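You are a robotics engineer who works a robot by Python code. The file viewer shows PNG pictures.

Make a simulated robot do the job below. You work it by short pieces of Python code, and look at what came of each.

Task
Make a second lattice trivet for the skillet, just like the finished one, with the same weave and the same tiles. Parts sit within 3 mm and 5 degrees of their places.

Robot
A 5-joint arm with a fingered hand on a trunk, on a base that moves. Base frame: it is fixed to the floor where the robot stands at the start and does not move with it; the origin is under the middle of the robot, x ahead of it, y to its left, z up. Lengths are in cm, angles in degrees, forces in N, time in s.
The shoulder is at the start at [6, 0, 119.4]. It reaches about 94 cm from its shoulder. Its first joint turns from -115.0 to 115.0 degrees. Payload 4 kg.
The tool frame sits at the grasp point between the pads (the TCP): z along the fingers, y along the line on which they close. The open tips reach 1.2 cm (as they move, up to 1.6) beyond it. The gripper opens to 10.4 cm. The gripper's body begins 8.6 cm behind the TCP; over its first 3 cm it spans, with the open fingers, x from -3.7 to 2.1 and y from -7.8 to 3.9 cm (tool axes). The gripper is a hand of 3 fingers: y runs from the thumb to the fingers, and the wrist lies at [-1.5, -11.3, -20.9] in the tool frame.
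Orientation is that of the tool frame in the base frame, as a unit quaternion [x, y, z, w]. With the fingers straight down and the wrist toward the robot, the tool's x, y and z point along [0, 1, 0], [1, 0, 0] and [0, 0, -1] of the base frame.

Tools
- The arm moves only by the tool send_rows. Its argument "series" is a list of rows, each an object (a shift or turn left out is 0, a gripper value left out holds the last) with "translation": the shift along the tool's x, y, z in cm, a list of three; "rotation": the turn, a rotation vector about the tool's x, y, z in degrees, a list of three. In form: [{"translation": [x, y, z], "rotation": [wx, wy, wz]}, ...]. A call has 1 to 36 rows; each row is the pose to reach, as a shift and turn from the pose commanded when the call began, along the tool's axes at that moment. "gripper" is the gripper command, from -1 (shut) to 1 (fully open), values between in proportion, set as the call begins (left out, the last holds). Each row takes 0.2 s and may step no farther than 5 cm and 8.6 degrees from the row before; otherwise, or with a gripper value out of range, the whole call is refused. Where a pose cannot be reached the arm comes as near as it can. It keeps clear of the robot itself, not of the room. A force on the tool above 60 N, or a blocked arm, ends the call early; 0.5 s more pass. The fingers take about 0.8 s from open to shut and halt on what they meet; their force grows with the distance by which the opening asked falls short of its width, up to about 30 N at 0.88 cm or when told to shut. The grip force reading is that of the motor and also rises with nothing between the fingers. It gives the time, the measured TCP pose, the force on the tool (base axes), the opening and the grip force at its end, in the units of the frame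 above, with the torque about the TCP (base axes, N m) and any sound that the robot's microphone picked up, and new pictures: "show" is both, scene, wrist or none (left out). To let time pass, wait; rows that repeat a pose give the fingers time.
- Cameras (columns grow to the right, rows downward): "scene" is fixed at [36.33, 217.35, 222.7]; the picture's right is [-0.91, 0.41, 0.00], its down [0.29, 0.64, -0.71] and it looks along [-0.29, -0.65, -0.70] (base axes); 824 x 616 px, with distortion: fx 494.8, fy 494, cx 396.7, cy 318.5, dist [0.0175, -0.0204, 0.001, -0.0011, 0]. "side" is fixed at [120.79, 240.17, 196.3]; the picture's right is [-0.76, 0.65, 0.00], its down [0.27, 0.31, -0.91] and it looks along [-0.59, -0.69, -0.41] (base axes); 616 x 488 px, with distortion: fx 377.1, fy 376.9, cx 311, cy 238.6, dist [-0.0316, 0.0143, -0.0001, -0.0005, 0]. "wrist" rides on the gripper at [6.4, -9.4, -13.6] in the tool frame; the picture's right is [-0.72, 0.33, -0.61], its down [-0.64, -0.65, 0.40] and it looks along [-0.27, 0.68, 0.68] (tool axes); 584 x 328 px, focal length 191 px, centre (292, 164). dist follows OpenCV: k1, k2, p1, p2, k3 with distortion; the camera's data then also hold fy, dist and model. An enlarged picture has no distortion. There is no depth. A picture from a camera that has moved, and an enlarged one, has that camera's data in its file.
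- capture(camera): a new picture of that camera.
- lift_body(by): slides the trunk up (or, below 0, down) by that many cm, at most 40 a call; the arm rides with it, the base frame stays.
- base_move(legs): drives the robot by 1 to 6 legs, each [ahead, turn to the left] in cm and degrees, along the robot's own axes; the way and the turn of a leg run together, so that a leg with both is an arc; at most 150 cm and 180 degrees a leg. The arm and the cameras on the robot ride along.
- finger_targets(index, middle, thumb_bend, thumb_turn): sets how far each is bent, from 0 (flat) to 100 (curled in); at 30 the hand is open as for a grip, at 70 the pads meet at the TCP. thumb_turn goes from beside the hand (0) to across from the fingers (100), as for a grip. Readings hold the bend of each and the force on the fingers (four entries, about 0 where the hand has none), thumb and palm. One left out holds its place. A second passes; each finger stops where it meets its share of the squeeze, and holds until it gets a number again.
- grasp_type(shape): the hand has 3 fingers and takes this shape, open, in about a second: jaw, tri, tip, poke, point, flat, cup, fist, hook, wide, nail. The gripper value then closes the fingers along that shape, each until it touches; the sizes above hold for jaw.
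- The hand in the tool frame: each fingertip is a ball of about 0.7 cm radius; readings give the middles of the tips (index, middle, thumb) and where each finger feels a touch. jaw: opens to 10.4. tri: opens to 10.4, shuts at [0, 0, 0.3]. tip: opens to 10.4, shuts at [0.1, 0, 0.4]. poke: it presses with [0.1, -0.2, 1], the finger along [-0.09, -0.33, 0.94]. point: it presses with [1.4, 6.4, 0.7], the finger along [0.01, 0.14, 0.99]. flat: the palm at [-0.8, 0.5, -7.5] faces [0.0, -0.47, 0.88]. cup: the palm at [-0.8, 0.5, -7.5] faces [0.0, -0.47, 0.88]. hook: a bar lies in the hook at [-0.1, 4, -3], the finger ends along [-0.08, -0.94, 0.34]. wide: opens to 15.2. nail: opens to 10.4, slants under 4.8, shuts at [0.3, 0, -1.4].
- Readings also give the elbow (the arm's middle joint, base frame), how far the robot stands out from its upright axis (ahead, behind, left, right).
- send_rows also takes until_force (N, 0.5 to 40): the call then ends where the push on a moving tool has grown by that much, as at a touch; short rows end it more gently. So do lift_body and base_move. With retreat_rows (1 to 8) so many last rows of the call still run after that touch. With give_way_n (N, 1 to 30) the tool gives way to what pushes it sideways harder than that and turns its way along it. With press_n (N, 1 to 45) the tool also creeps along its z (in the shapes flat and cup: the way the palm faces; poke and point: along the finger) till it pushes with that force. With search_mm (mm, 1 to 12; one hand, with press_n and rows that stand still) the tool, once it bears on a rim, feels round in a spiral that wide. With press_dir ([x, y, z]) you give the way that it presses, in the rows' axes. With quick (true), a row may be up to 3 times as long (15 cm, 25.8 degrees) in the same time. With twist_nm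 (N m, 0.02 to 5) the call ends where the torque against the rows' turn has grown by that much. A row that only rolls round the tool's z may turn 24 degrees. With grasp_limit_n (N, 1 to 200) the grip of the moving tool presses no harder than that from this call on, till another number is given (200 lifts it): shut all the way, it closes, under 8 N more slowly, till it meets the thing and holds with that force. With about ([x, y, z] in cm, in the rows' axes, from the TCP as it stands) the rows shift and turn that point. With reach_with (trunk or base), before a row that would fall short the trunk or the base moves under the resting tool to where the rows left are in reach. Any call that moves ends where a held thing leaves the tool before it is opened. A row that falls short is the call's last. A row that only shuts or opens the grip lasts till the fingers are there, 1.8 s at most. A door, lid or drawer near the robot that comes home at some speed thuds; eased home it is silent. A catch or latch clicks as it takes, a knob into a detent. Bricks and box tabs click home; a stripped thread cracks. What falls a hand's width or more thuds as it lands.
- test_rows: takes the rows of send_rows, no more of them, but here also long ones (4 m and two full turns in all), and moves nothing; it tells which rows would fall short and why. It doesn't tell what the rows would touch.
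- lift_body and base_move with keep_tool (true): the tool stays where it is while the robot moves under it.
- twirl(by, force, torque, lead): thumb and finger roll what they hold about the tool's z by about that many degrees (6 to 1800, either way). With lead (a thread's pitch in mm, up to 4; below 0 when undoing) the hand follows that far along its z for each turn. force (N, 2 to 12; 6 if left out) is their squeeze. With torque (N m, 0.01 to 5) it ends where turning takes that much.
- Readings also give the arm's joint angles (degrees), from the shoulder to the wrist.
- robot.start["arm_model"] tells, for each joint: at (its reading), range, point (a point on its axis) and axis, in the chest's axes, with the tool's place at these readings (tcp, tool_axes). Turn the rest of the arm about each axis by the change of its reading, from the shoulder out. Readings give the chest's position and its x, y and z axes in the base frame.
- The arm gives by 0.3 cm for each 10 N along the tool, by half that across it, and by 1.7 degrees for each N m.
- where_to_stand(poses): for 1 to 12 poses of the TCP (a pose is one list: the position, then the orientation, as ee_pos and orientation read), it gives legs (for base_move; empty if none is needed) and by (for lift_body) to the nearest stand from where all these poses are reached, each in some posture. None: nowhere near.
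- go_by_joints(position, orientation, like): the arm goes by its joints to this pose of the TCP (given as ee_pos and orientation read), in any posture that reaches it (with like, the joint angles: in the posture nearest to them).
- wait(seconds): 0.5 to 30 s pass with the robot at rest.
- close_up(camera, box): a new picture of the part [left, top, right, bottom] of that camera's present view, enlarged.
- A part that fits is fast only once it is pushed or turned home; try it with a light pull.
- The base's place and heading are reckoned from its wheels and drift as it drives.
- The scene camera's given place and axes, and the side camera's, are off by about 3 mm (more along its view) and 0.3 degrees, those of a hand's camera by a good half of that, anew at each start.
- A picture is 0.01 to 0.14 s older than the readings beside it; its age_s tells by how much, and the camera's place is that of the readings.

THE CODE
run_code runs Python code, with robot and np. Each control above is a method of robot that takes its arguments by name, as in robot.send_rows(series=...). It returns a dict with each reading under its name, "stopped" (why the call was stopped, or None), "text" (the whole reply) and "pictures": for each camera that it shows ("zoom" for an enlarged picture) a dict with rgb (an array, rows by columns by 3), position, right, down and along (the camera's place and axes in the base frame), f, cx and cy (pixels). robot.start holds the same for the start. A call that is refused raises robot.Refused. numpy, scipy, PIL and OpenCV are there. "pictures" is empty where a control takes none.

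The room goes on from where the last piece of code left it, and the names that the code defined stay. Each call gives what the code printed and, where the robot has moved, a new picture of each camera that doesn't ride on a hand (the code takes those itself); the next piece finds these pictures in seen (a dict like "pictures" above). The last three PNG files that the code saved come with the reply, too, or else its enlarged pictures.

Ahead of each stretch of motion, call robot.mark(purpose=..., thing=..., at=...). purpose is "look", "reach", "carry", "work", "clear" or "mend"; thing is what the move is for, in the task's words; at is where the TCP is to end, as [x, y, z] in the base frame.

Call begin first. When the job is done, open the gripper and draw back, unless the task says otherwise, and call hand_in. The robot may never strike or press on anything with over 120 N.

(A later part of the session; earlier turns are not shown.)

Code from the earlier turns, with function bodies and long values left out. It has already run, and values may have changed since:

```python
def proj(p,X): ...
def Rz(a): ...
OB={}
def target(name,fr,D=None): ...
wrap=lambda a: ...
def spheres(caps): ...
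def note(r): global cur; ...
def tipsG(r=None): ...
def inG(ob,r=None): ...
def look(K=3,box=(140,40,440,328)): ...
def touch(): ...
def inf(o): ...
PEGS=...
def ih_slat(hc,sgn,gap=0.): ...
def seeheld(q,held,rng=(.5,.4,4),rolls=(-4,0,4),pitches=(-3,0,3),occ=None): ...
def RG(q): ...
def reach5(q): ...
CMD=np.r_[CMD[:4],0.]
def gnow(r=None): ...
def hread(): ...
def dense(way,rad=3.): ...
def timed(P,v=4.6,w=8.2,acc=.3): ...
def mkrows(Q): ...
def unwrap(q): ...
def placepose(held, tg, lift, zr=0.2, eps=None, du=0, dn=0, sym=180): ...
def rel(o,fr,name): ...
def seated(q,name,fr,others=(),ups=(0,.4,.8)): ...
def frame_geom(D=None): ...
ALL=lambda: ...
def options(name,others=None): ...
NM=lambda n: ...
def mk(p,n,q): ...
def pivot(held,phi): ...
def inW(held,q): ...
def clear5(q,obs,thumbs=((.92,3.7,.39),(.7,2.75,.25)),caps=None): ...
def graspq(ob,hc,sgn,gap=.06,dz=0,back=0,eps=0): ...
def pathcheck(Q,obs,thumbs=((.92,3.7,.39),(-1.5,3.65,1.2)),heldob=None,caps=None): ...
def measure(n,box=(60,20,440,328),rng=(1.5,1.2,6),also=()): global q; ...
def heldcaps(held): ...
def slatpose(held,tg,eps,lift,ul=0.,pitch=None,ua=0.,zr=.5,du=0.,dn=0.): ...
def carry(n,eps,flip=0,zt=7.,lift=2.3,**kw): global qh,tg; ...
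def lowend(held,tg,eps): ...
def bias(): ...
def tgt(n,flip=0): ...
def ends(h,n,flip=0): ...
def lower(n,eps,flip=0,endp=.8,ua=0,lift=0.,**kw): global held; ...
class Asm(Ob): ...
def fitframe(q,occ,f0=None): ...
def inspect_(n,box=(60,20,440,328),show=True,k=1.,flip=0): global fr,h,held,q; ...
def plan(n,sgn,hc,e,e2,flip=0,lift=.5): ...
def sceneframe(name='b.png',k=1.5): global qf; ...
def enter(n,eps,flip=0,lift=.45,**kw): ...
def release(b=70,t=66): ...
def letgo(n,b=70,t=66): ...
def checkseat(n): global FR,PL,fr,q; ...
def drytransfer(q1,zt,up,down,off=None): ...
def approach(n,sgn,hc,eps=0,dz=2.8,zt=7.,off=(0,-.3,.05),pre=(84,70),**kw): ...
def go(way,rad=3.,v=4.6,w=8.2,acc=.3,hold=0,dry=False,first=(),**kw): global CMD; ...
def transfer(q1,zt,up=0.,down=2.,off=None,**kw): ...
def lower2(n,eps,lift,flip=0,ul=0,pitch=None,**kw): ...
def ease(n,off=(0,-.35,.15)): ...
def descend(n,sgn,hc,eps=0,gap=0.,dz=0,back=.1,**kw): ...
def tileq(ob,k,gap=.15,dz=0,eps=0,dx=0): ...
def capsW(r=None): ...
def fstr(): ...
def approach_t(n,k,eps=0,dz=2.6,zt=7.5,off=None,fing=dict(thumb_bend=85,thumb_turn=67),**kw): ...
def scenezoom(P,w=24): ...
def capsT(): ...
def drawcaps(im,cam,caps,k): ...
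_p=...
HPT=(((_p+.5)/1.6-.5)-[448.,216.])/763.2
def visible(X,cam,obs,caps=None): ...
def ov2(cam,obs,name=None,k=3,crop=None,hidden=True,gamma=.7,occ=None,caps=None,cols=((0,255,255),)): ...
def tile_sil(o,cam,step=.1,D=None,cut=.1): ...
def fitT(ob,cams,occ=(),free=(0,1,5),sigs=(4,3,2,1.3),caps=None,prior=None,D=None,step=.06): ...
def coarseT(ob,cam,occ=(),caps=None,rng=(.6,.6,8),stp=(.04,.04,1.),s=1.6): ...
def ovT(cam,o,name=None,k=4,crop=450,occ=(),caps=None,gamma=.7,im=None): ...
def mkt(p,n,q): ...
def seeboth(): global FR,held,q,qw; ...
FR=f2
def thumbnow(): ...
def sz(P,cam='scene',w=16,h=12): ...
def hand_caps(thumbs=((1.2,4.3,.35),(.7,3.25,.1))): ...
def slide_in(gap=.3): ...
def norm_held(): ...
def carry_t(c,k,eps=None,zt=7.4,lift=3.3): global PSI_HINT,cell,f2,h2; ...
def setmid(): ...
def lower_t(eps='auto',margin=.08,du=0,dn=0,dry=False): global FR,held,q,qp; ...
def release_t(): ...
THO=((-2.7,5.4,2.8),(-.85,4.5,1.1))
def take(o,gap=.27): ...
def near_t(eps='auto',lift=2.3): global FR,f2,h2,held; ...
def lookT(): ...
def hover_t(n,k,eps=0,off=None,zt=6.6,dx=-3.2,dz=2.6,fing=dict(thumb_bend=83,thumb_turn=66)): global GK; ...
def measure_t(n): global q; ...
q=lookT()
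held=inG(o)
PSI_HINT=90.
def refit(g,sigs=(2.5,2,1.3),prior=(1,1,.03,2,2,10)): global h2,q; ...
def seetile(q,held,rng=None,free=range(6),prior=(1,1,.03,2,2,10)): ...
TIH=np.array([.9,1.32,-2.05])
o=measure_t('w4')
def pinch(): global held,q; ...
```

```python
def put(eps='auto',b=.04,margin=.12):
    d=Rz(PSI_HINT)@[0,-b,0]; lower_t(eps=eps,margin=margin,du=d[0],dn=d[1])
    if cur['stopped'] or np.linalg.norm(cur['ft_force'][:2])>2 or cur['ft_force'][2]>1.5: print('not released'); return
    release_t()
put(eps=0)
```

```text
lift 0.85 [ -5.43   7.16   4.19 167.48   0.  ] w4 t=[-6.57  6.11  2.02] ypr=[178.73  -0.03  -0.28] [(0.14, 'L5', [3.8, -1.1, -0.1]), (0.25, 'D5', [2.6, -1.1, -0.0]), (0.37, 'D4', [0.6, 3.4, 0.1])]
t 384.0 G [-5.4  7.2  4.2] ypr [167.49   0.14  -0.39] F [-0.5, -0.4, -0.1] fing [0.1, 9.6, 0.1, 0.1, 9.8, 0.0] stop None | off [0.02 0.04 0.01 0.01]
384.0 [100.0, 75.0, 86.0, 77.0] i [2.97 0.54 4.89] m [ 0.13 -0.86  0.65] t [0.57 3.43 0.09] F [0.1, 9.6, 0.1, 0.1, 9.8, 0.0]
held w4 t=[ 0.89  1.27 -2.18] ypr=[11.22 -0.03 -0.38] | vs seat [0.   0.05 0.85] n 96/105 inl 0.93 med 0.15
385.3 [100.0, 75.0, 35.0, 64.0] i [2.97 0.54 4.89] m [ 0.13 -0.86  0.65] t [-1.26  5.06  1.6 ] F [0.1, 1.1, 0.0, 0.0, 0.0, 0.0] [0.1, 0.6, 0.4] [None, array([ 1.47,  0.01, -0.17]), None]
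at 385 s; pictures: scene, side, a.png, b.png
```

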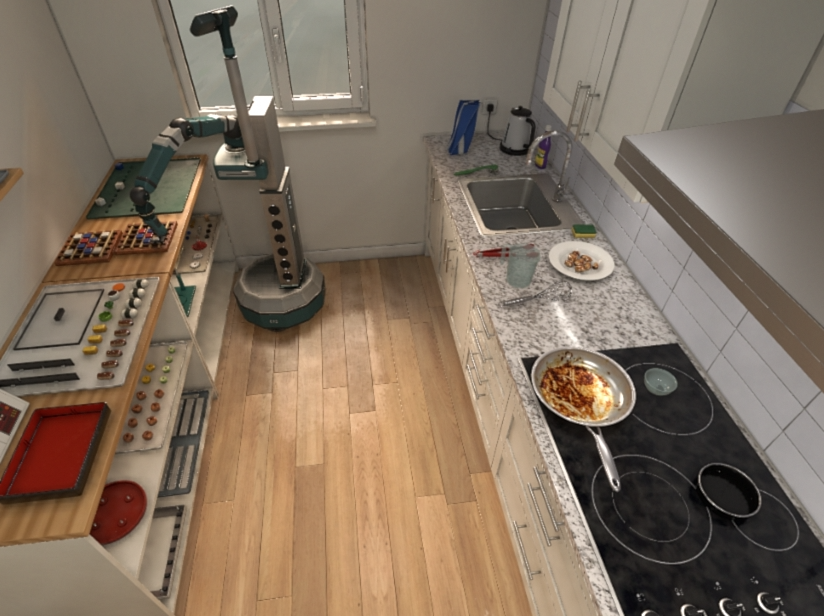

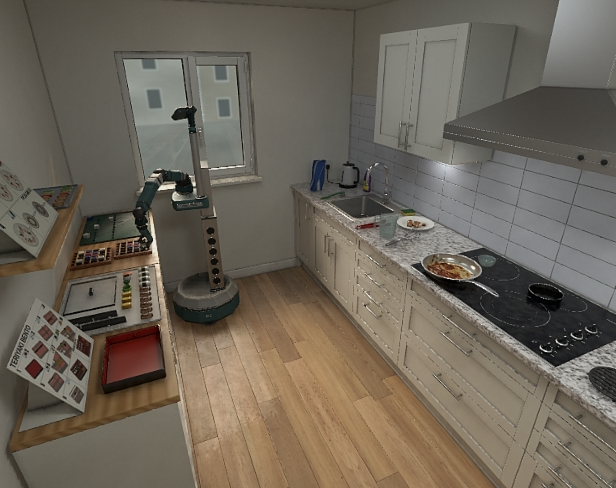

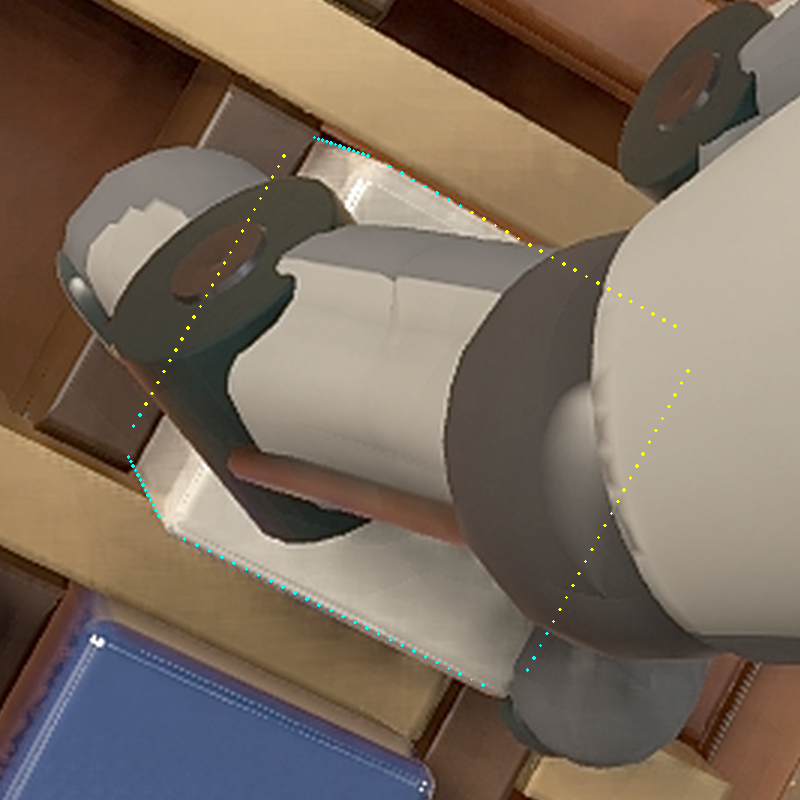

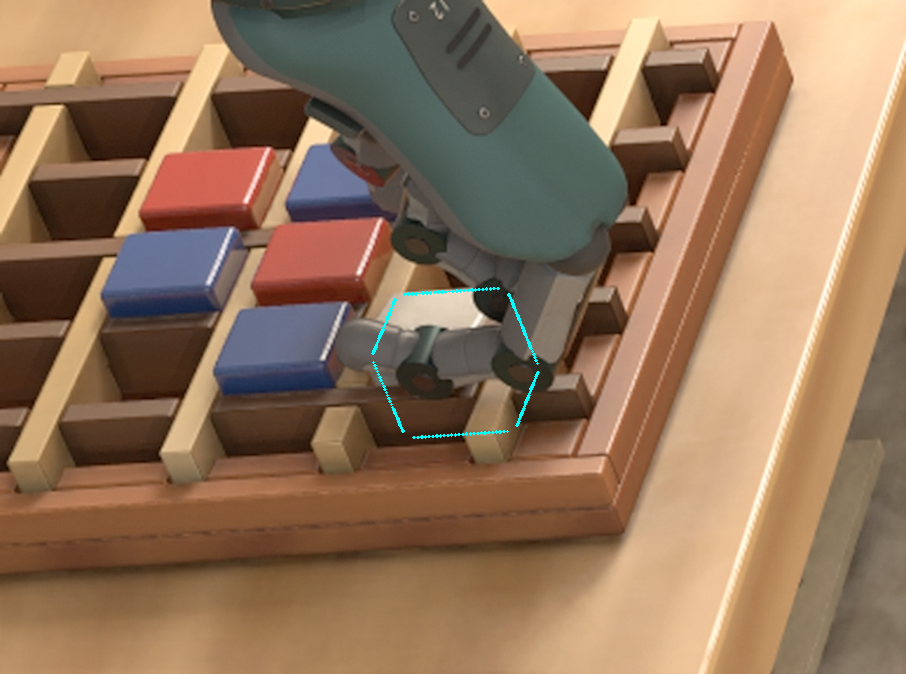

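```python
TY=9.; hover_t('w3',1,off=(0,-.4,.05),fing=dict(thumb_bend=84,thumb_turn=63)); o=measure_t('w3'); sceneframe('b.png')
```

```text
22 rows, least room (1.54, 'c44', [3.0, -1.1, -0.0], 0)
t 390.2 G [ 16.72 -61.7    4.87] ypr [74.5   0.04  0.07] F [0.1, -0.2, -0.6] fing [0.0, 0.0, 0.1, 0.0, 0.0, 0.0] stop None | off [-0.12  0.05 -0.08 -0.14]
390.2 [100.0, 75.0, 34.0, 64.0] i [2.97 0.54 4.89] m [ 0.13 -0.86  0.65] t [-2.49  5.48  2.64] F [0.0, 0.0, 0.1, 0.0, 0.0, 0.0]
391.5 [100.0, 75.0, 77.0, 67.0] i [2.97 0.54 4.89] m [ 0.13 -0.86  0.65] t [-0.5   4.62  0.9 ] F [0.0, 0.0, 0.0, 0.1, 0.0, 0.1] [-0.07  0.04 -0.12 -0.14]
was [ 14.81 -63.58   0.3 ] -6.36 now [ 14.92 -63.57   0.64] -5.66 n 109/109 inl 1.00 med 0.05 [0.01 0.02 0.05 0.33] {8: (22, 0.02), 1: (42, -0.0), 4: (16, 0.04), 7: (29, -0.0)}
scene frame [-0.53  0.08  0.2 ] -1.42 n 2215/2349 inl 0.65 med 0.79
at 391 s; pictures: scene, side, a.png, b.png
```

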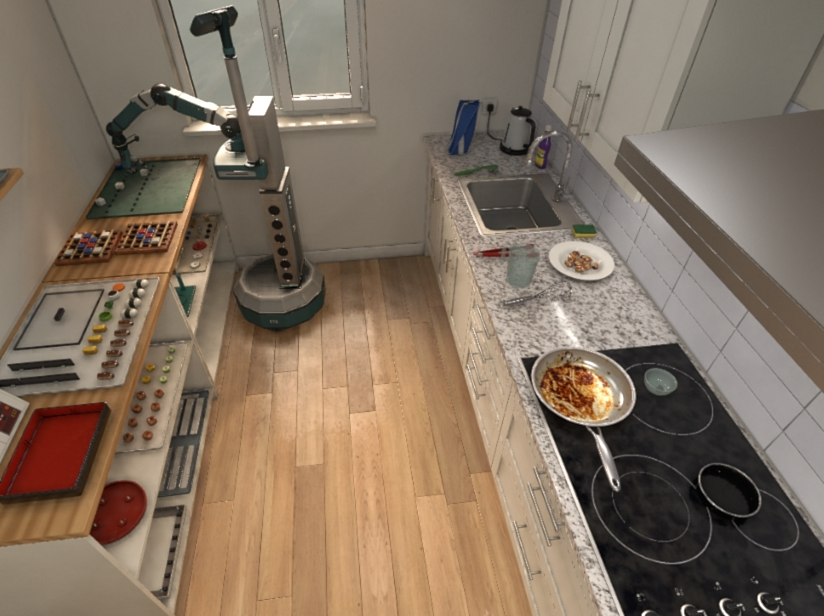

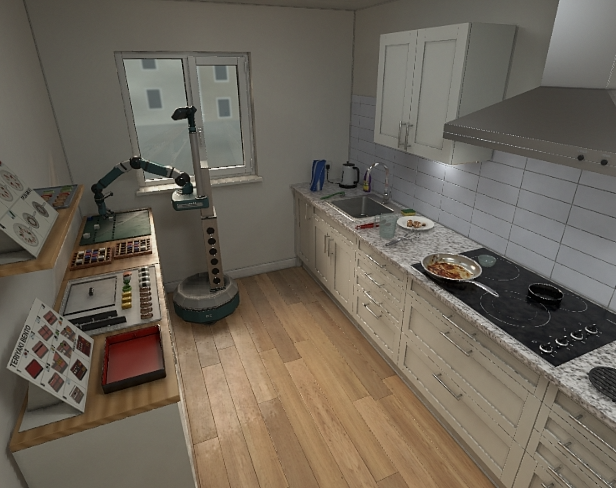

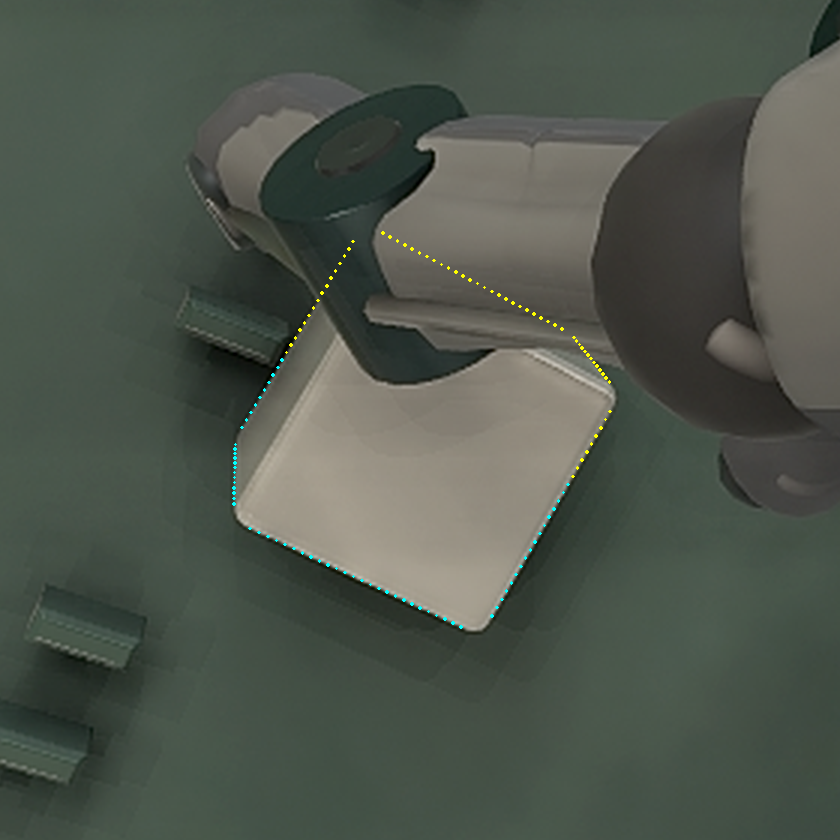

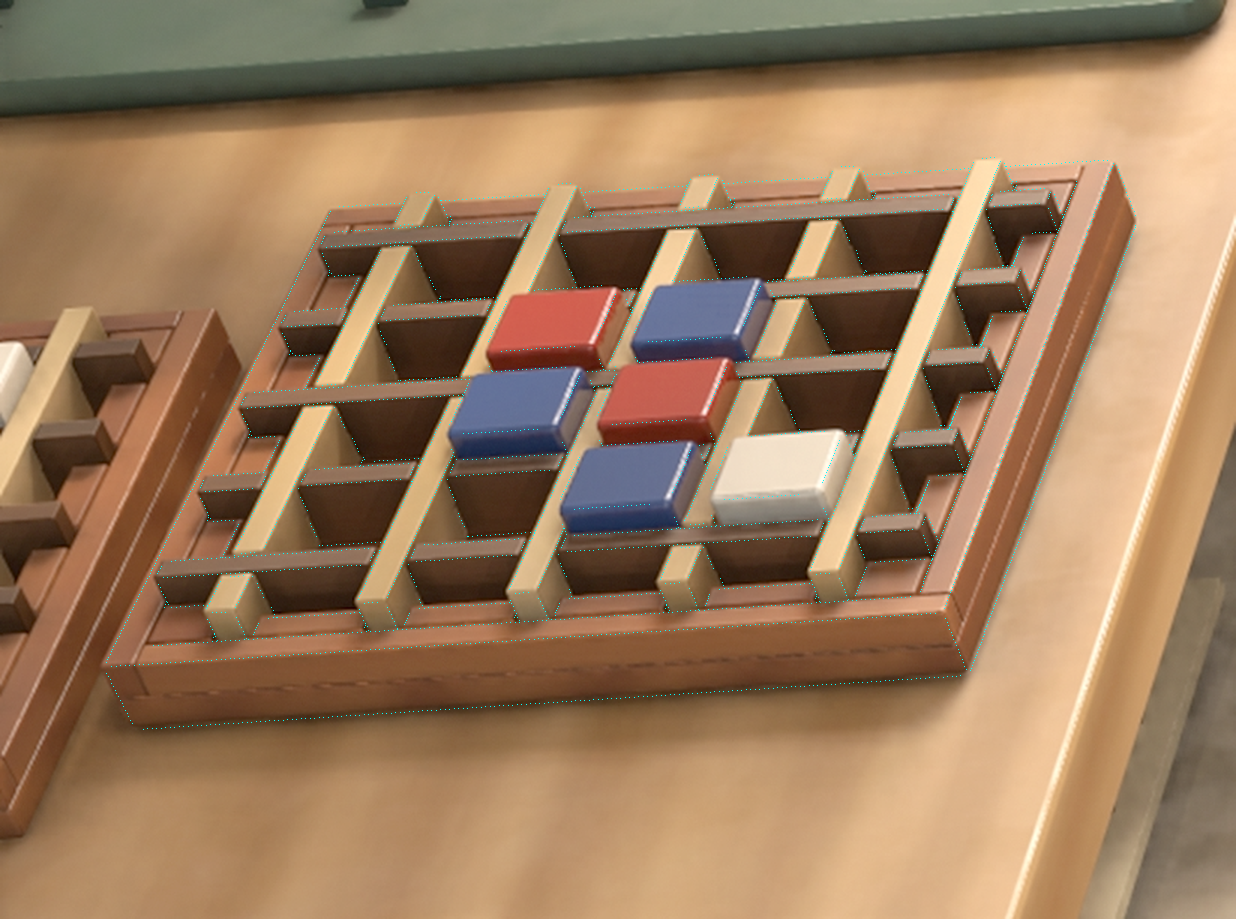

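```python
take(o,gap=.38)
```

```text
room (1.06, 'peg', [0.5, 3.9, 0.2], 7)
t 393.4 G [ 16.14 -64.91   2.72] ypr [75.15 -0.04  0.05] F [0.4, -0.8, 0.1] fing [0.0, 0.0, 0.1, 0.1, 0.0, 0.1] stop None | off [-0.15 -0.06  0.03 -0.19]
393.4 [100.0, 75.0, 85.0, 69.0] i [2.97 0.54 4.89] m [ 0.13 -0.86  0.65] t [1.07 4.12 0.34] F [0.0, 0.0, 0.1, 0.1, 0.0, 0.1]
394.5 [100.0, 75.0, 87.0, 76.0] i [2.97 0.54 4.89] m [ 0.13 -0.95  0.75] t [1.05 3.41 0.08] F [0.1, 10.0, 0.0, 0.0, 10.7, 0.1] [0.3, 0.7, 1.7] [None, array([ 1.57, -0.13, -0.07]), array([1.11, 2.77, 0.41])]
held w3 t=[ 0.91  1.32 -2.05] ypr=[-80.52   0.15   0.07] n 73/89 inl 1.00 med 0.04 {8: (22, -0.0), 1: (42, 0.0), 4: (9, -0.02)}
at 395 s; pictures: scene, side, a.png
```

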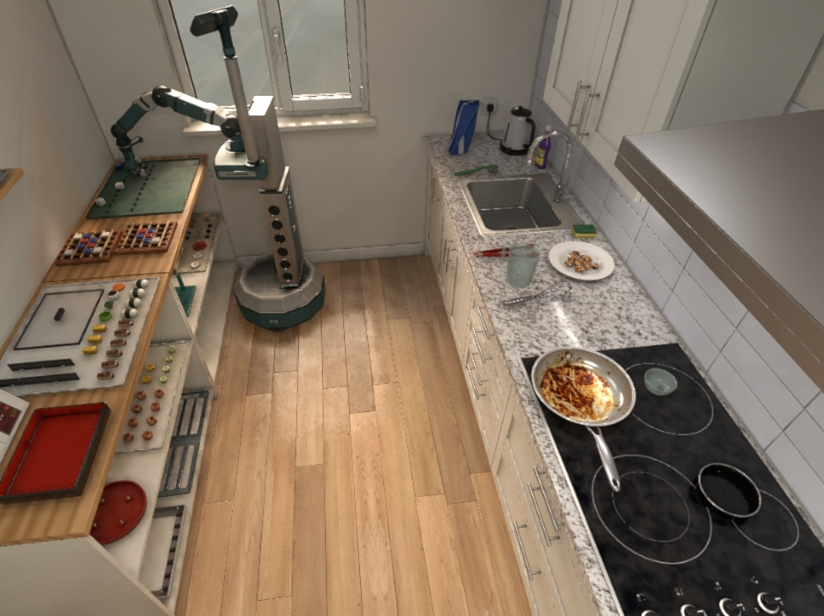

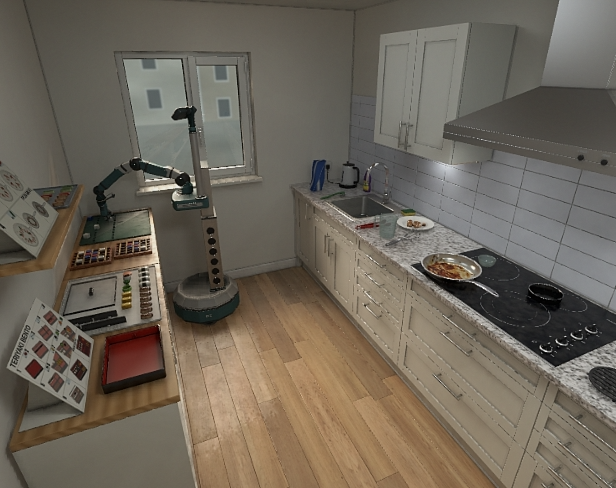

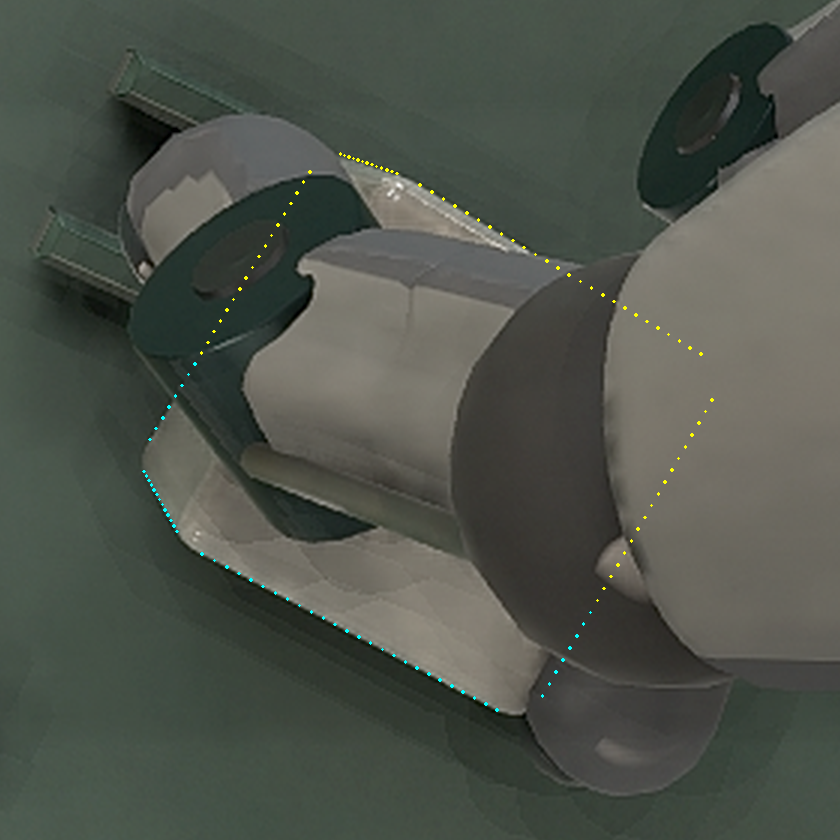

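```python
def lookT():
    q=look(4,(200,130,346,240)); g,Rg=gnow(); t=tipsG()[2]
    d=(proj(q,g+Rg@(t+[0,0,1]))-proj(q,g+Rg@np.array([.51,3.3,1.09])))[0]/q['f']
    low=(_p[:,1]>450)&(_p[:,0]<670); w=np.clip((1000-_p[:,0])/450,0,1)*~((_p[:,0]>730)&(_p[:,1]<370))*(1 if t[0]<.6 else .4)
    q['poly']=HPT+np.outer(w,d)+np.outer(low,np.array([-1,1.])*(3+(10 if t[0]<.45 else 0))/1.6/763.2); return q
held.t[2]=-2.2; held.t[1]-=.03; carry_t((1,4),2,eps=0,zt=7.2)
```

```text
place [ -5.7   -4.83   4.42 169.25   0.  ] w3 t=[-6.84 -5.93  2.22] ypr=[178.73  -0.07   0.15] [  54.5 -115.8   53.5] [(0.38, 'L5', [3.8, -1.2, -0.0]), (0.41, 'D2', [4.5, -1.2, -0.1]), (0.54, 'D1', [1.1, 3.4, 0.1])]
19 (1.3, 'D1', [-0.4, 2.2, -1.8], 16) (2.58, 'D2', [4.5, -1.2, -0.1], 16)
t 398.8 G [-5.65 -4.67  6.58] ypr [169.08   0.16  -0.12] F [-0.6, -0.1, 0.2] fing [0.0, 9.7, 0.0, 0.1, 9.8, 0.1] stop None | off [ 0.05  0.16 -0.14 -0.17]
398.8 [100.0, 75.0, 86.0, 76.0] i [2.97 0.54 4.89] m [ 0.13 -0.95  0.75] t [1.05 3.41 0.08] F [0.0, 9.7, 0.0, 0.1, 9.8, 0.1]
held w3 t=[ 0.92  1.24 -2.32] ypr=[ 8.41 -0.47 -0.37] n 99/108 inl 0.94 med 0.20 {2: (6, -0.27), 5: (42, -0.08), 7: (7, 0.09), 9: (22, -0.15), 11: (22, 0.07)}
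frame frame t=[-0.8  -0.03  0.23] ypr=[-1.14  0.08 -0.26] n 3721/3856 inl 0.76 med 0.60
at 399 s; pictures: scene, side, a.png, b.png
```

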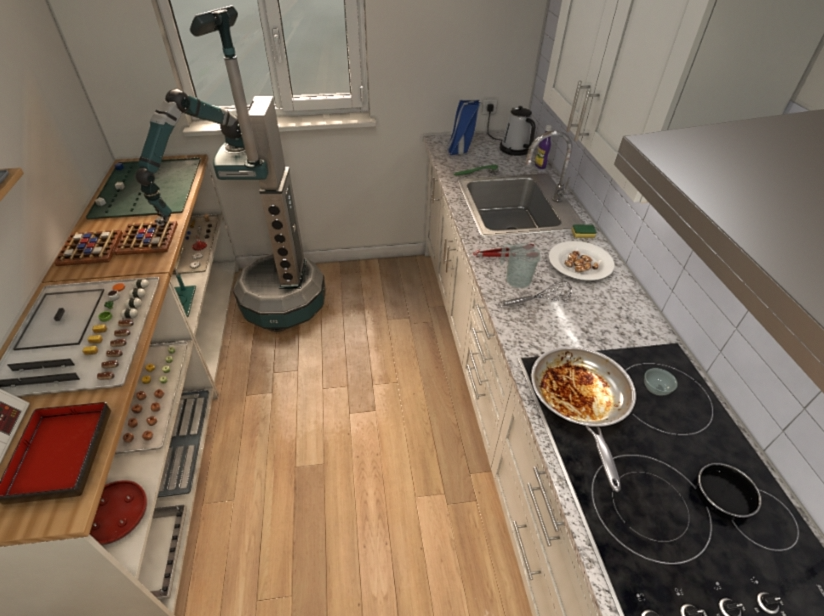

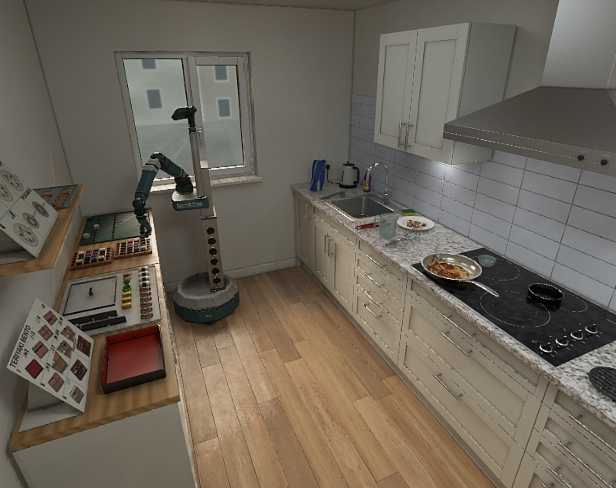

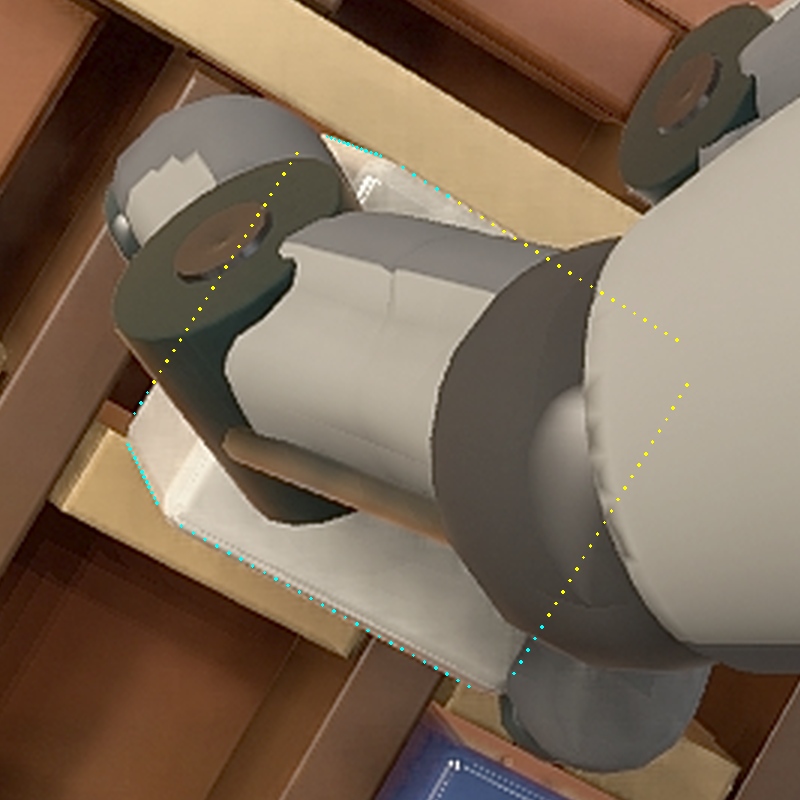

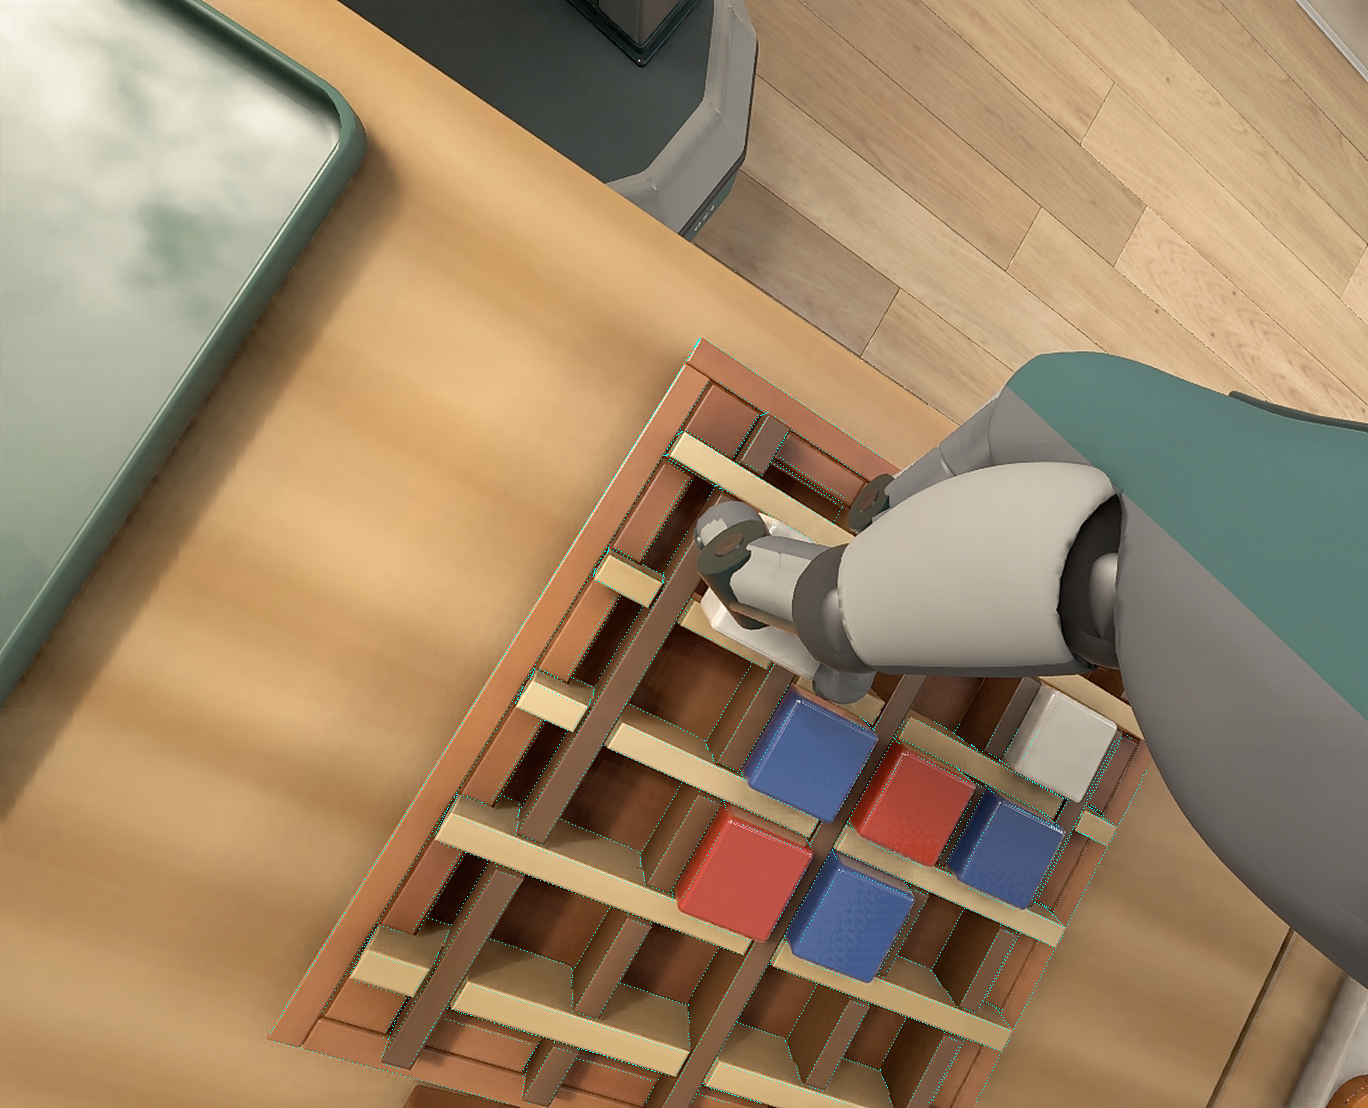

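```python
put(eps=0,b=.09)
```

```text
lift 0.60 [ -5.8   -4.74   4.21 170.45   0.  ] w3 t=[-6.92 -5.81  1.89] ypr=[178.86  -0.47  -0.37] [(0.12, 'L5', [3.8, -1.2, -0.0]), (0.18, 'D2', [4.5, -1.2, -0.1]), (0.28, 'D1', [1.1, 3.4, 0.1])]
t 400.9 G [-5.76 -4.85  4.27] ypr [170.35   0.04  -0.19] F [0.6, -0.6, -0.1] fing [0.1, 9.8, 0.1, 0.0, 9.9, 0.0] stop None | off [ 0.04 -0.12  0.06 -0.1 ]
400.9 [100.0, 75.0, 86.0, 76.0] i [2.97 0.54 4.89] m [ 0.13 -0.95  0.75] t [1.05 3.41 0.08] F [0.1, 9.8, 0.1, 0.0, 9.9, 0.0]
held w3 t=[ 0.9   1.27 -2.42] ypr=[ 9.31 -0.2   0.03] | vs seat [0.01 0.06 0.52] n 93/101 inl 0.98 med 0.18
402.2 [100.0, 75.0, 35.0, 62.0] i [2.97 0.54 4.89] m [ 0.19 -0.87  0.65] t [-1.06  5.47  1.5 ] F [0.0, 0.8, 0.1, 0.0, 0.0, 0.1] [0.6, 1.7, -1.1] [None, array([ 1.45,  0.04, -0.18]), None]
at 402 s; pictures: scene, side, a.png, b.png
```

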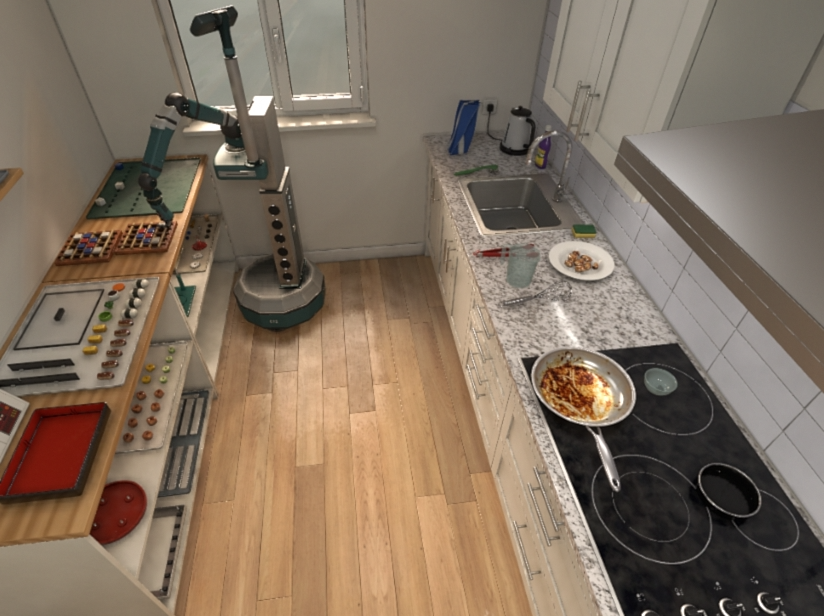

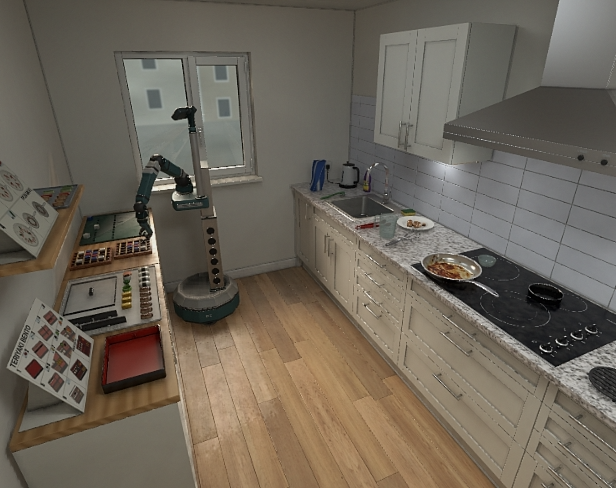

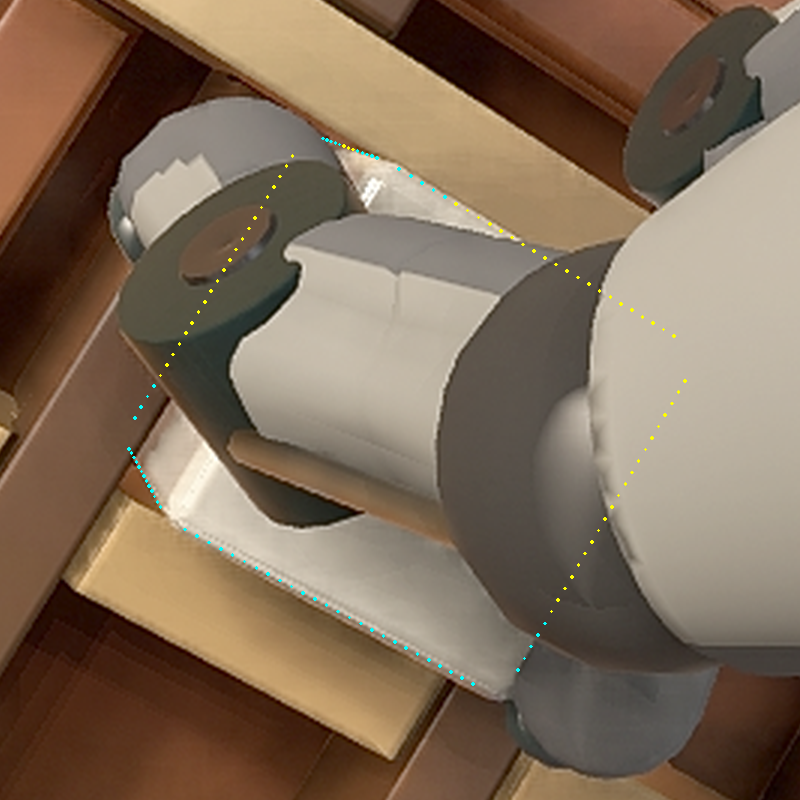

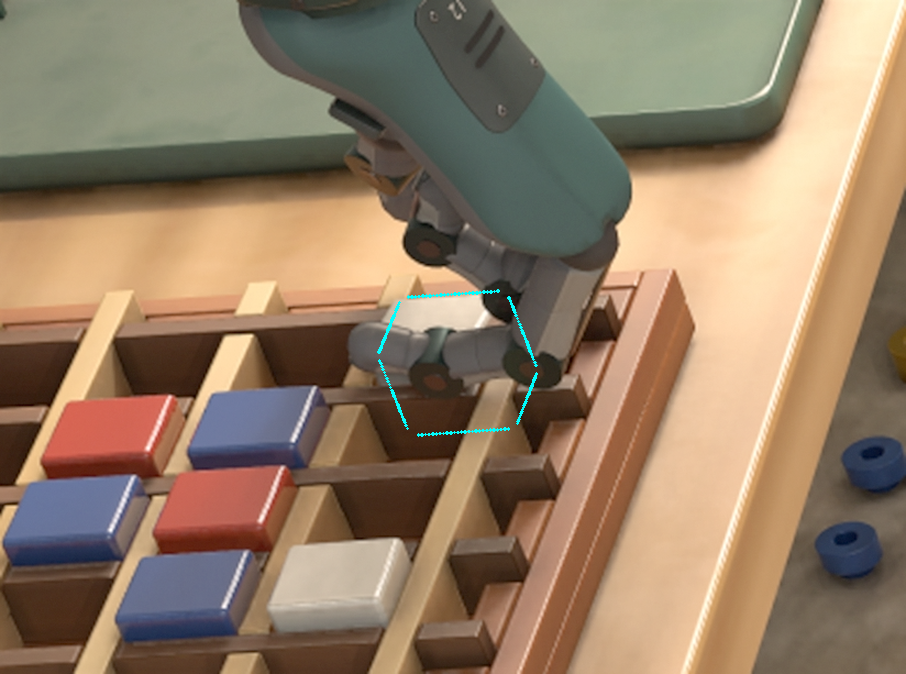

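```python
def low_pt(qq,th):
    S=spheres(hand_caps(th)); X=S[:,:3]@RG(qq).T+qq[:3]; return round(float((X[:,2]-S[:,3]).min()),2), round(float((X[:,0]+S[:,3]).max()),2)
for n,z in (('w1',-1.85),('b4',-1.75),('w2',-2.05)):
    TIH=np.array([.9,1.3,z]); ob=OB[n].copy(); ob.t[2]=.55
    for eps in np.arange(0,16,.5):
        qq=tileq(ob,3,gap=.45,eps=eps)
        if reach5(qq)[0]<69.2: break
    qh=tileq(ob,3,gap=2.6,dx=2.2,dz=2.6,eps=eps); obs=[o for o in ALL() if o.name!=n]+PEGS
    print(n,eps,qq.round(1),np.round(reach5(qq),1),clear5(qq,obs,((.7,4.2,.3),(-.3,4.6,.7)))[:2],'lowest, max X',low_pt(qq,((.7,4.2,.3),)),'self',clear5(qq,[OB[n]],((.7,4.2,.3),))[0],'hover',qh.round(1),np.round(reach5(qh),1))
    h=OB[n].copy(); h.t=RG(qq).T@(ob.t-qq[:3]); h.R=RG(qq).T@ob.R; h.R=h.R@Rz(-90*np.round(h.yaw()/90)); print('   in hand',h)
    for c,k in {'w1':[((4,1),0),((1,1),0)],'b4':[((1,2),3),((1,2),1)],'w2':[((1,1),0),((4,1),0)]}[n]:
        PSI_HINT=wrap(90.*k); qp,op=placepose(h,target(c,FR),1.,sym=90); print('   ',c,k,qp.round(1),op,np.round(reach5(qp),1),clear5(qp,ALL(),((.7,3.4,.1),))[:2])
```

```text
w1 6.0 [ 28.1 -35.5   2.3 -43.3   6. ] [69.1 49.2  5.9] [(1.94, 'peg', [0.2, -0.9, 0.7]), (3.25, 'wall', None)] lowest, max X (1.45, 35.25) self (0.15, 'w1', [0.6, 4.1, 0.6]) hover [ 25.1 -35.6   4.9 -43.3   6. ] [65.8 49.4  6.1]
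   in hand w1 t=[ 0.73  1.55 -1.9 ] ypr=[ 8.84  4.58 -3.88]
    (4, 1) 0 [  4.2   4.3   3.9 -10.1   5.9] w1 t=[5.32 5.85 2.22] ypr=[-1.09  0.46  0.41] [66.5 55.1 45. ] [(-0.05, 'L1', [3.4, -1.1, -0.1]), (0.12, 'D4', [1.9, -1.0, 0.0])]
    (1, 1) 0 [  3.9  -7.7   4.  -10.1   6. ] w1 t=[ 5.09 -6.14  2.26] ypr=[-1.16 -0.11 -0.17] [58.4 47.3 37.1] [(-0.01, 'L1', [3.1, -1.1, -0.0]), (0.13, 'D1', [1.9, -1.0, 0.0])]
b4 10.5 [  30.   -71.2    2.2 -125.6   10.5] [ 69.1 104.1 -21.5] [(1.05, 'peg', [4.6, -1.2, -0.1]), (3.71, 'wall', None)] lowest, max X (0.72, 33.96) self (0.19, 'b4', [0.6, 4.1, 0.6]) hover [  29.5  -68.2    4.8 -125.6   10.5] [ 67.5 106.2 -19.4]
   in hand b4 t=[ 1.01  1.31 -1.84] ypr=[  9.09  -0.93 -10.46]
    (1, 2) 3 [ -0.2  -5.    4.3 -99.7   8. ] b4 t=[ 1.09 -6.07  2.5 ] ypr=[-90.39   4.72  -4.79] [ 51.5 144.   44.4] [(-0.33, 'D1', [3.8, -1.1, -0.1]), (-0.11, 'L3', [4.6, -1.2, -0.1])]
    (1, 2) 1 [ 2.4 -7.1  4.3 80.2 -8.2] b4 t=[ 1.12 -6.1   2.5 ] ypr=[89.52  4.69 -4.52] [ 65.9 -37.4  42.8] [(-0.34, 'D2', [3.8, -1.1, -0.1]), (-0.06, 'L2', [4.6, -1.2, -0.1])]
w2 0.0 [  22.9  -48.6    2.6 -106.4    0. ] [ 62.2 101.6  -4.8] [(1.37, 'peg', [0.7, 4.2, 0.3]), (2.24, 'peg', [0.2, -0.9, 0.7])] lowest, max X (1.56, 30.73) self (0.16, 'w2', [0.6, 4.1, 0.6]) hover [  21.5  -45.9    5.2 -106.4    0. ] [ 60.4 104.   -2.3]
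   in hand w2 t=[ 0.9   1.75 -2.05] ypr=[9. 0. 0.]
    (1, 1) 0 [  3.9  -7.7   4.3 -10.1  -0. ] w2 t=[ 5.09 -6.14  2.25] ypr=[-1.14  0.    0.  ] [60.7 47.2 37.1] [(0.13, 'L1', [3.8, -1.1, -0.1]), (0.38, 'D1', [1.9, -1.0, 0.0])]
    (4, 1) 0 [  4.1   4.3   4.2 -10.1   0. ] w2 t=[5.32 5.85 2.2 ] ypr=[-1.14  0.    0.  ] [68.8 55.1 45. ] [(0.13, 'L1', [3.8, -1.1, -0.1]), (0.38, 'D4', [1.9, -1.0, 0.0])]
at 402 s; pictures: none, as the robot has not moved
```

```python
def hover_t(n,k,eps=0,off=None,zt=6.8,dx=2.2,gap=2.6,dz=2.7,fing=dict(thumb_bend=84,thumb_turn=63)):
    global GK
    GK=(n,k,eps); ob=OB[n].copy(); ob.t[2]=.55; qq=tileq(ob,k,dz=dz,eps=eps,dx=dx,gap=gap); Q=drytransfer(qq,zt,1.3,.2,off); w=pathcheck(Q[2:],ALL()+PEGS,THO); print(len(Q),'rows, least room',w); assert w[0]>.45
    mkt('reach',n,tileq(ob,k,eps=eps)); transfer(qq,zt,up=1.3,down=.2,off=off); print(fstr())
    note(robot.finger_targets(**fing)); print(fstr(),(hread()-CMD)[:4].round(2)); setmid()
def measure_t(n):
    global q
    q=look(3,(190,60,404,260)); q['poly']=HPT+[0,.1]; occ=[o for k,o in OB.items() if k!=n]+PEGS; o0=OB[n].copy(); o0.t[2]=.52-(hread()-CMD)[2]
    oc,sc=coarseT(o0,q,occ,capsW(),rng=(.8,.8,6),stp=(.06,.06,1.)); o=fitT(oc,[q],occ,caps=capsW(),free=(0,1,2,5),prior=[1,1,.06,1,1,10])
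    print('was',OB[n].t.round(2),round(OB[n].yaw(),2),'now',o.t.round(2),round(o.yaw(),2),inf(o),o.info['sd'].round(2),o.info['edges'])
    ovT(q,o,'a.png',k=3,crop=420,occ=occ,caps=capsW()); return o
TIH=np.array([.9,1.3,-1.9]); hover_t('w1',3,eps=6.5,off=(0,-.4,.05)); o=measure_t('w1'); sceneframe('b.png')
```

```text
32 rows, least room (1.71, 'c14', [4.6, -1.2, -0.1], 3)
t 409.1 G [ 25.08 -35.59   5.16] ypr [-43.52  -4.59   5.2 ] F [-0.5, -0.7, -0.2] fing [0.0, 0.0, 0.1, 0.0, 0.1, 0.0] stop None | off [ 0.02 -0.02  0.15 -0.02]
409.1 [100.0, 75.0, 33.0, 64.0] i [2.97 0.54 4.89] m [ 0.19 -0.87  0.65] t [-2.55  5.27  2.63] F [0.0, 0.0, 0.1, 0.0, 0.1, 0.0]
410.4 [100.0, 75.0, 81.0, 67.0] i [2.97 0.54 4.89] m [ 0.19 -0.87  0.65] t [-0.37  4.49  0.8 ] F [0.0, 0.0, 0.1, 0.0, 0.1, 0.1] [ 0.    0.01  0.17 -0.01]
was [ 29.91 -34.87   0.3 ] 55.72 now [ 29.91 -34.92   0.42] 57.81 n 186/187 inl 0.99 med 0.16 [0.01 0.01 0.04 0.24] {1: (42, -0.16), 2: (38, 0.25), 5: (42, -0.14), 6: (42, 0.18), 10: (22, 0.08)}
scene frame [-0.58  0.12  0.23] -1.51 n 2186/2339 inl 0.59 med 0.84
at 410 s; pictures: scene, side, a.png, b.png
```

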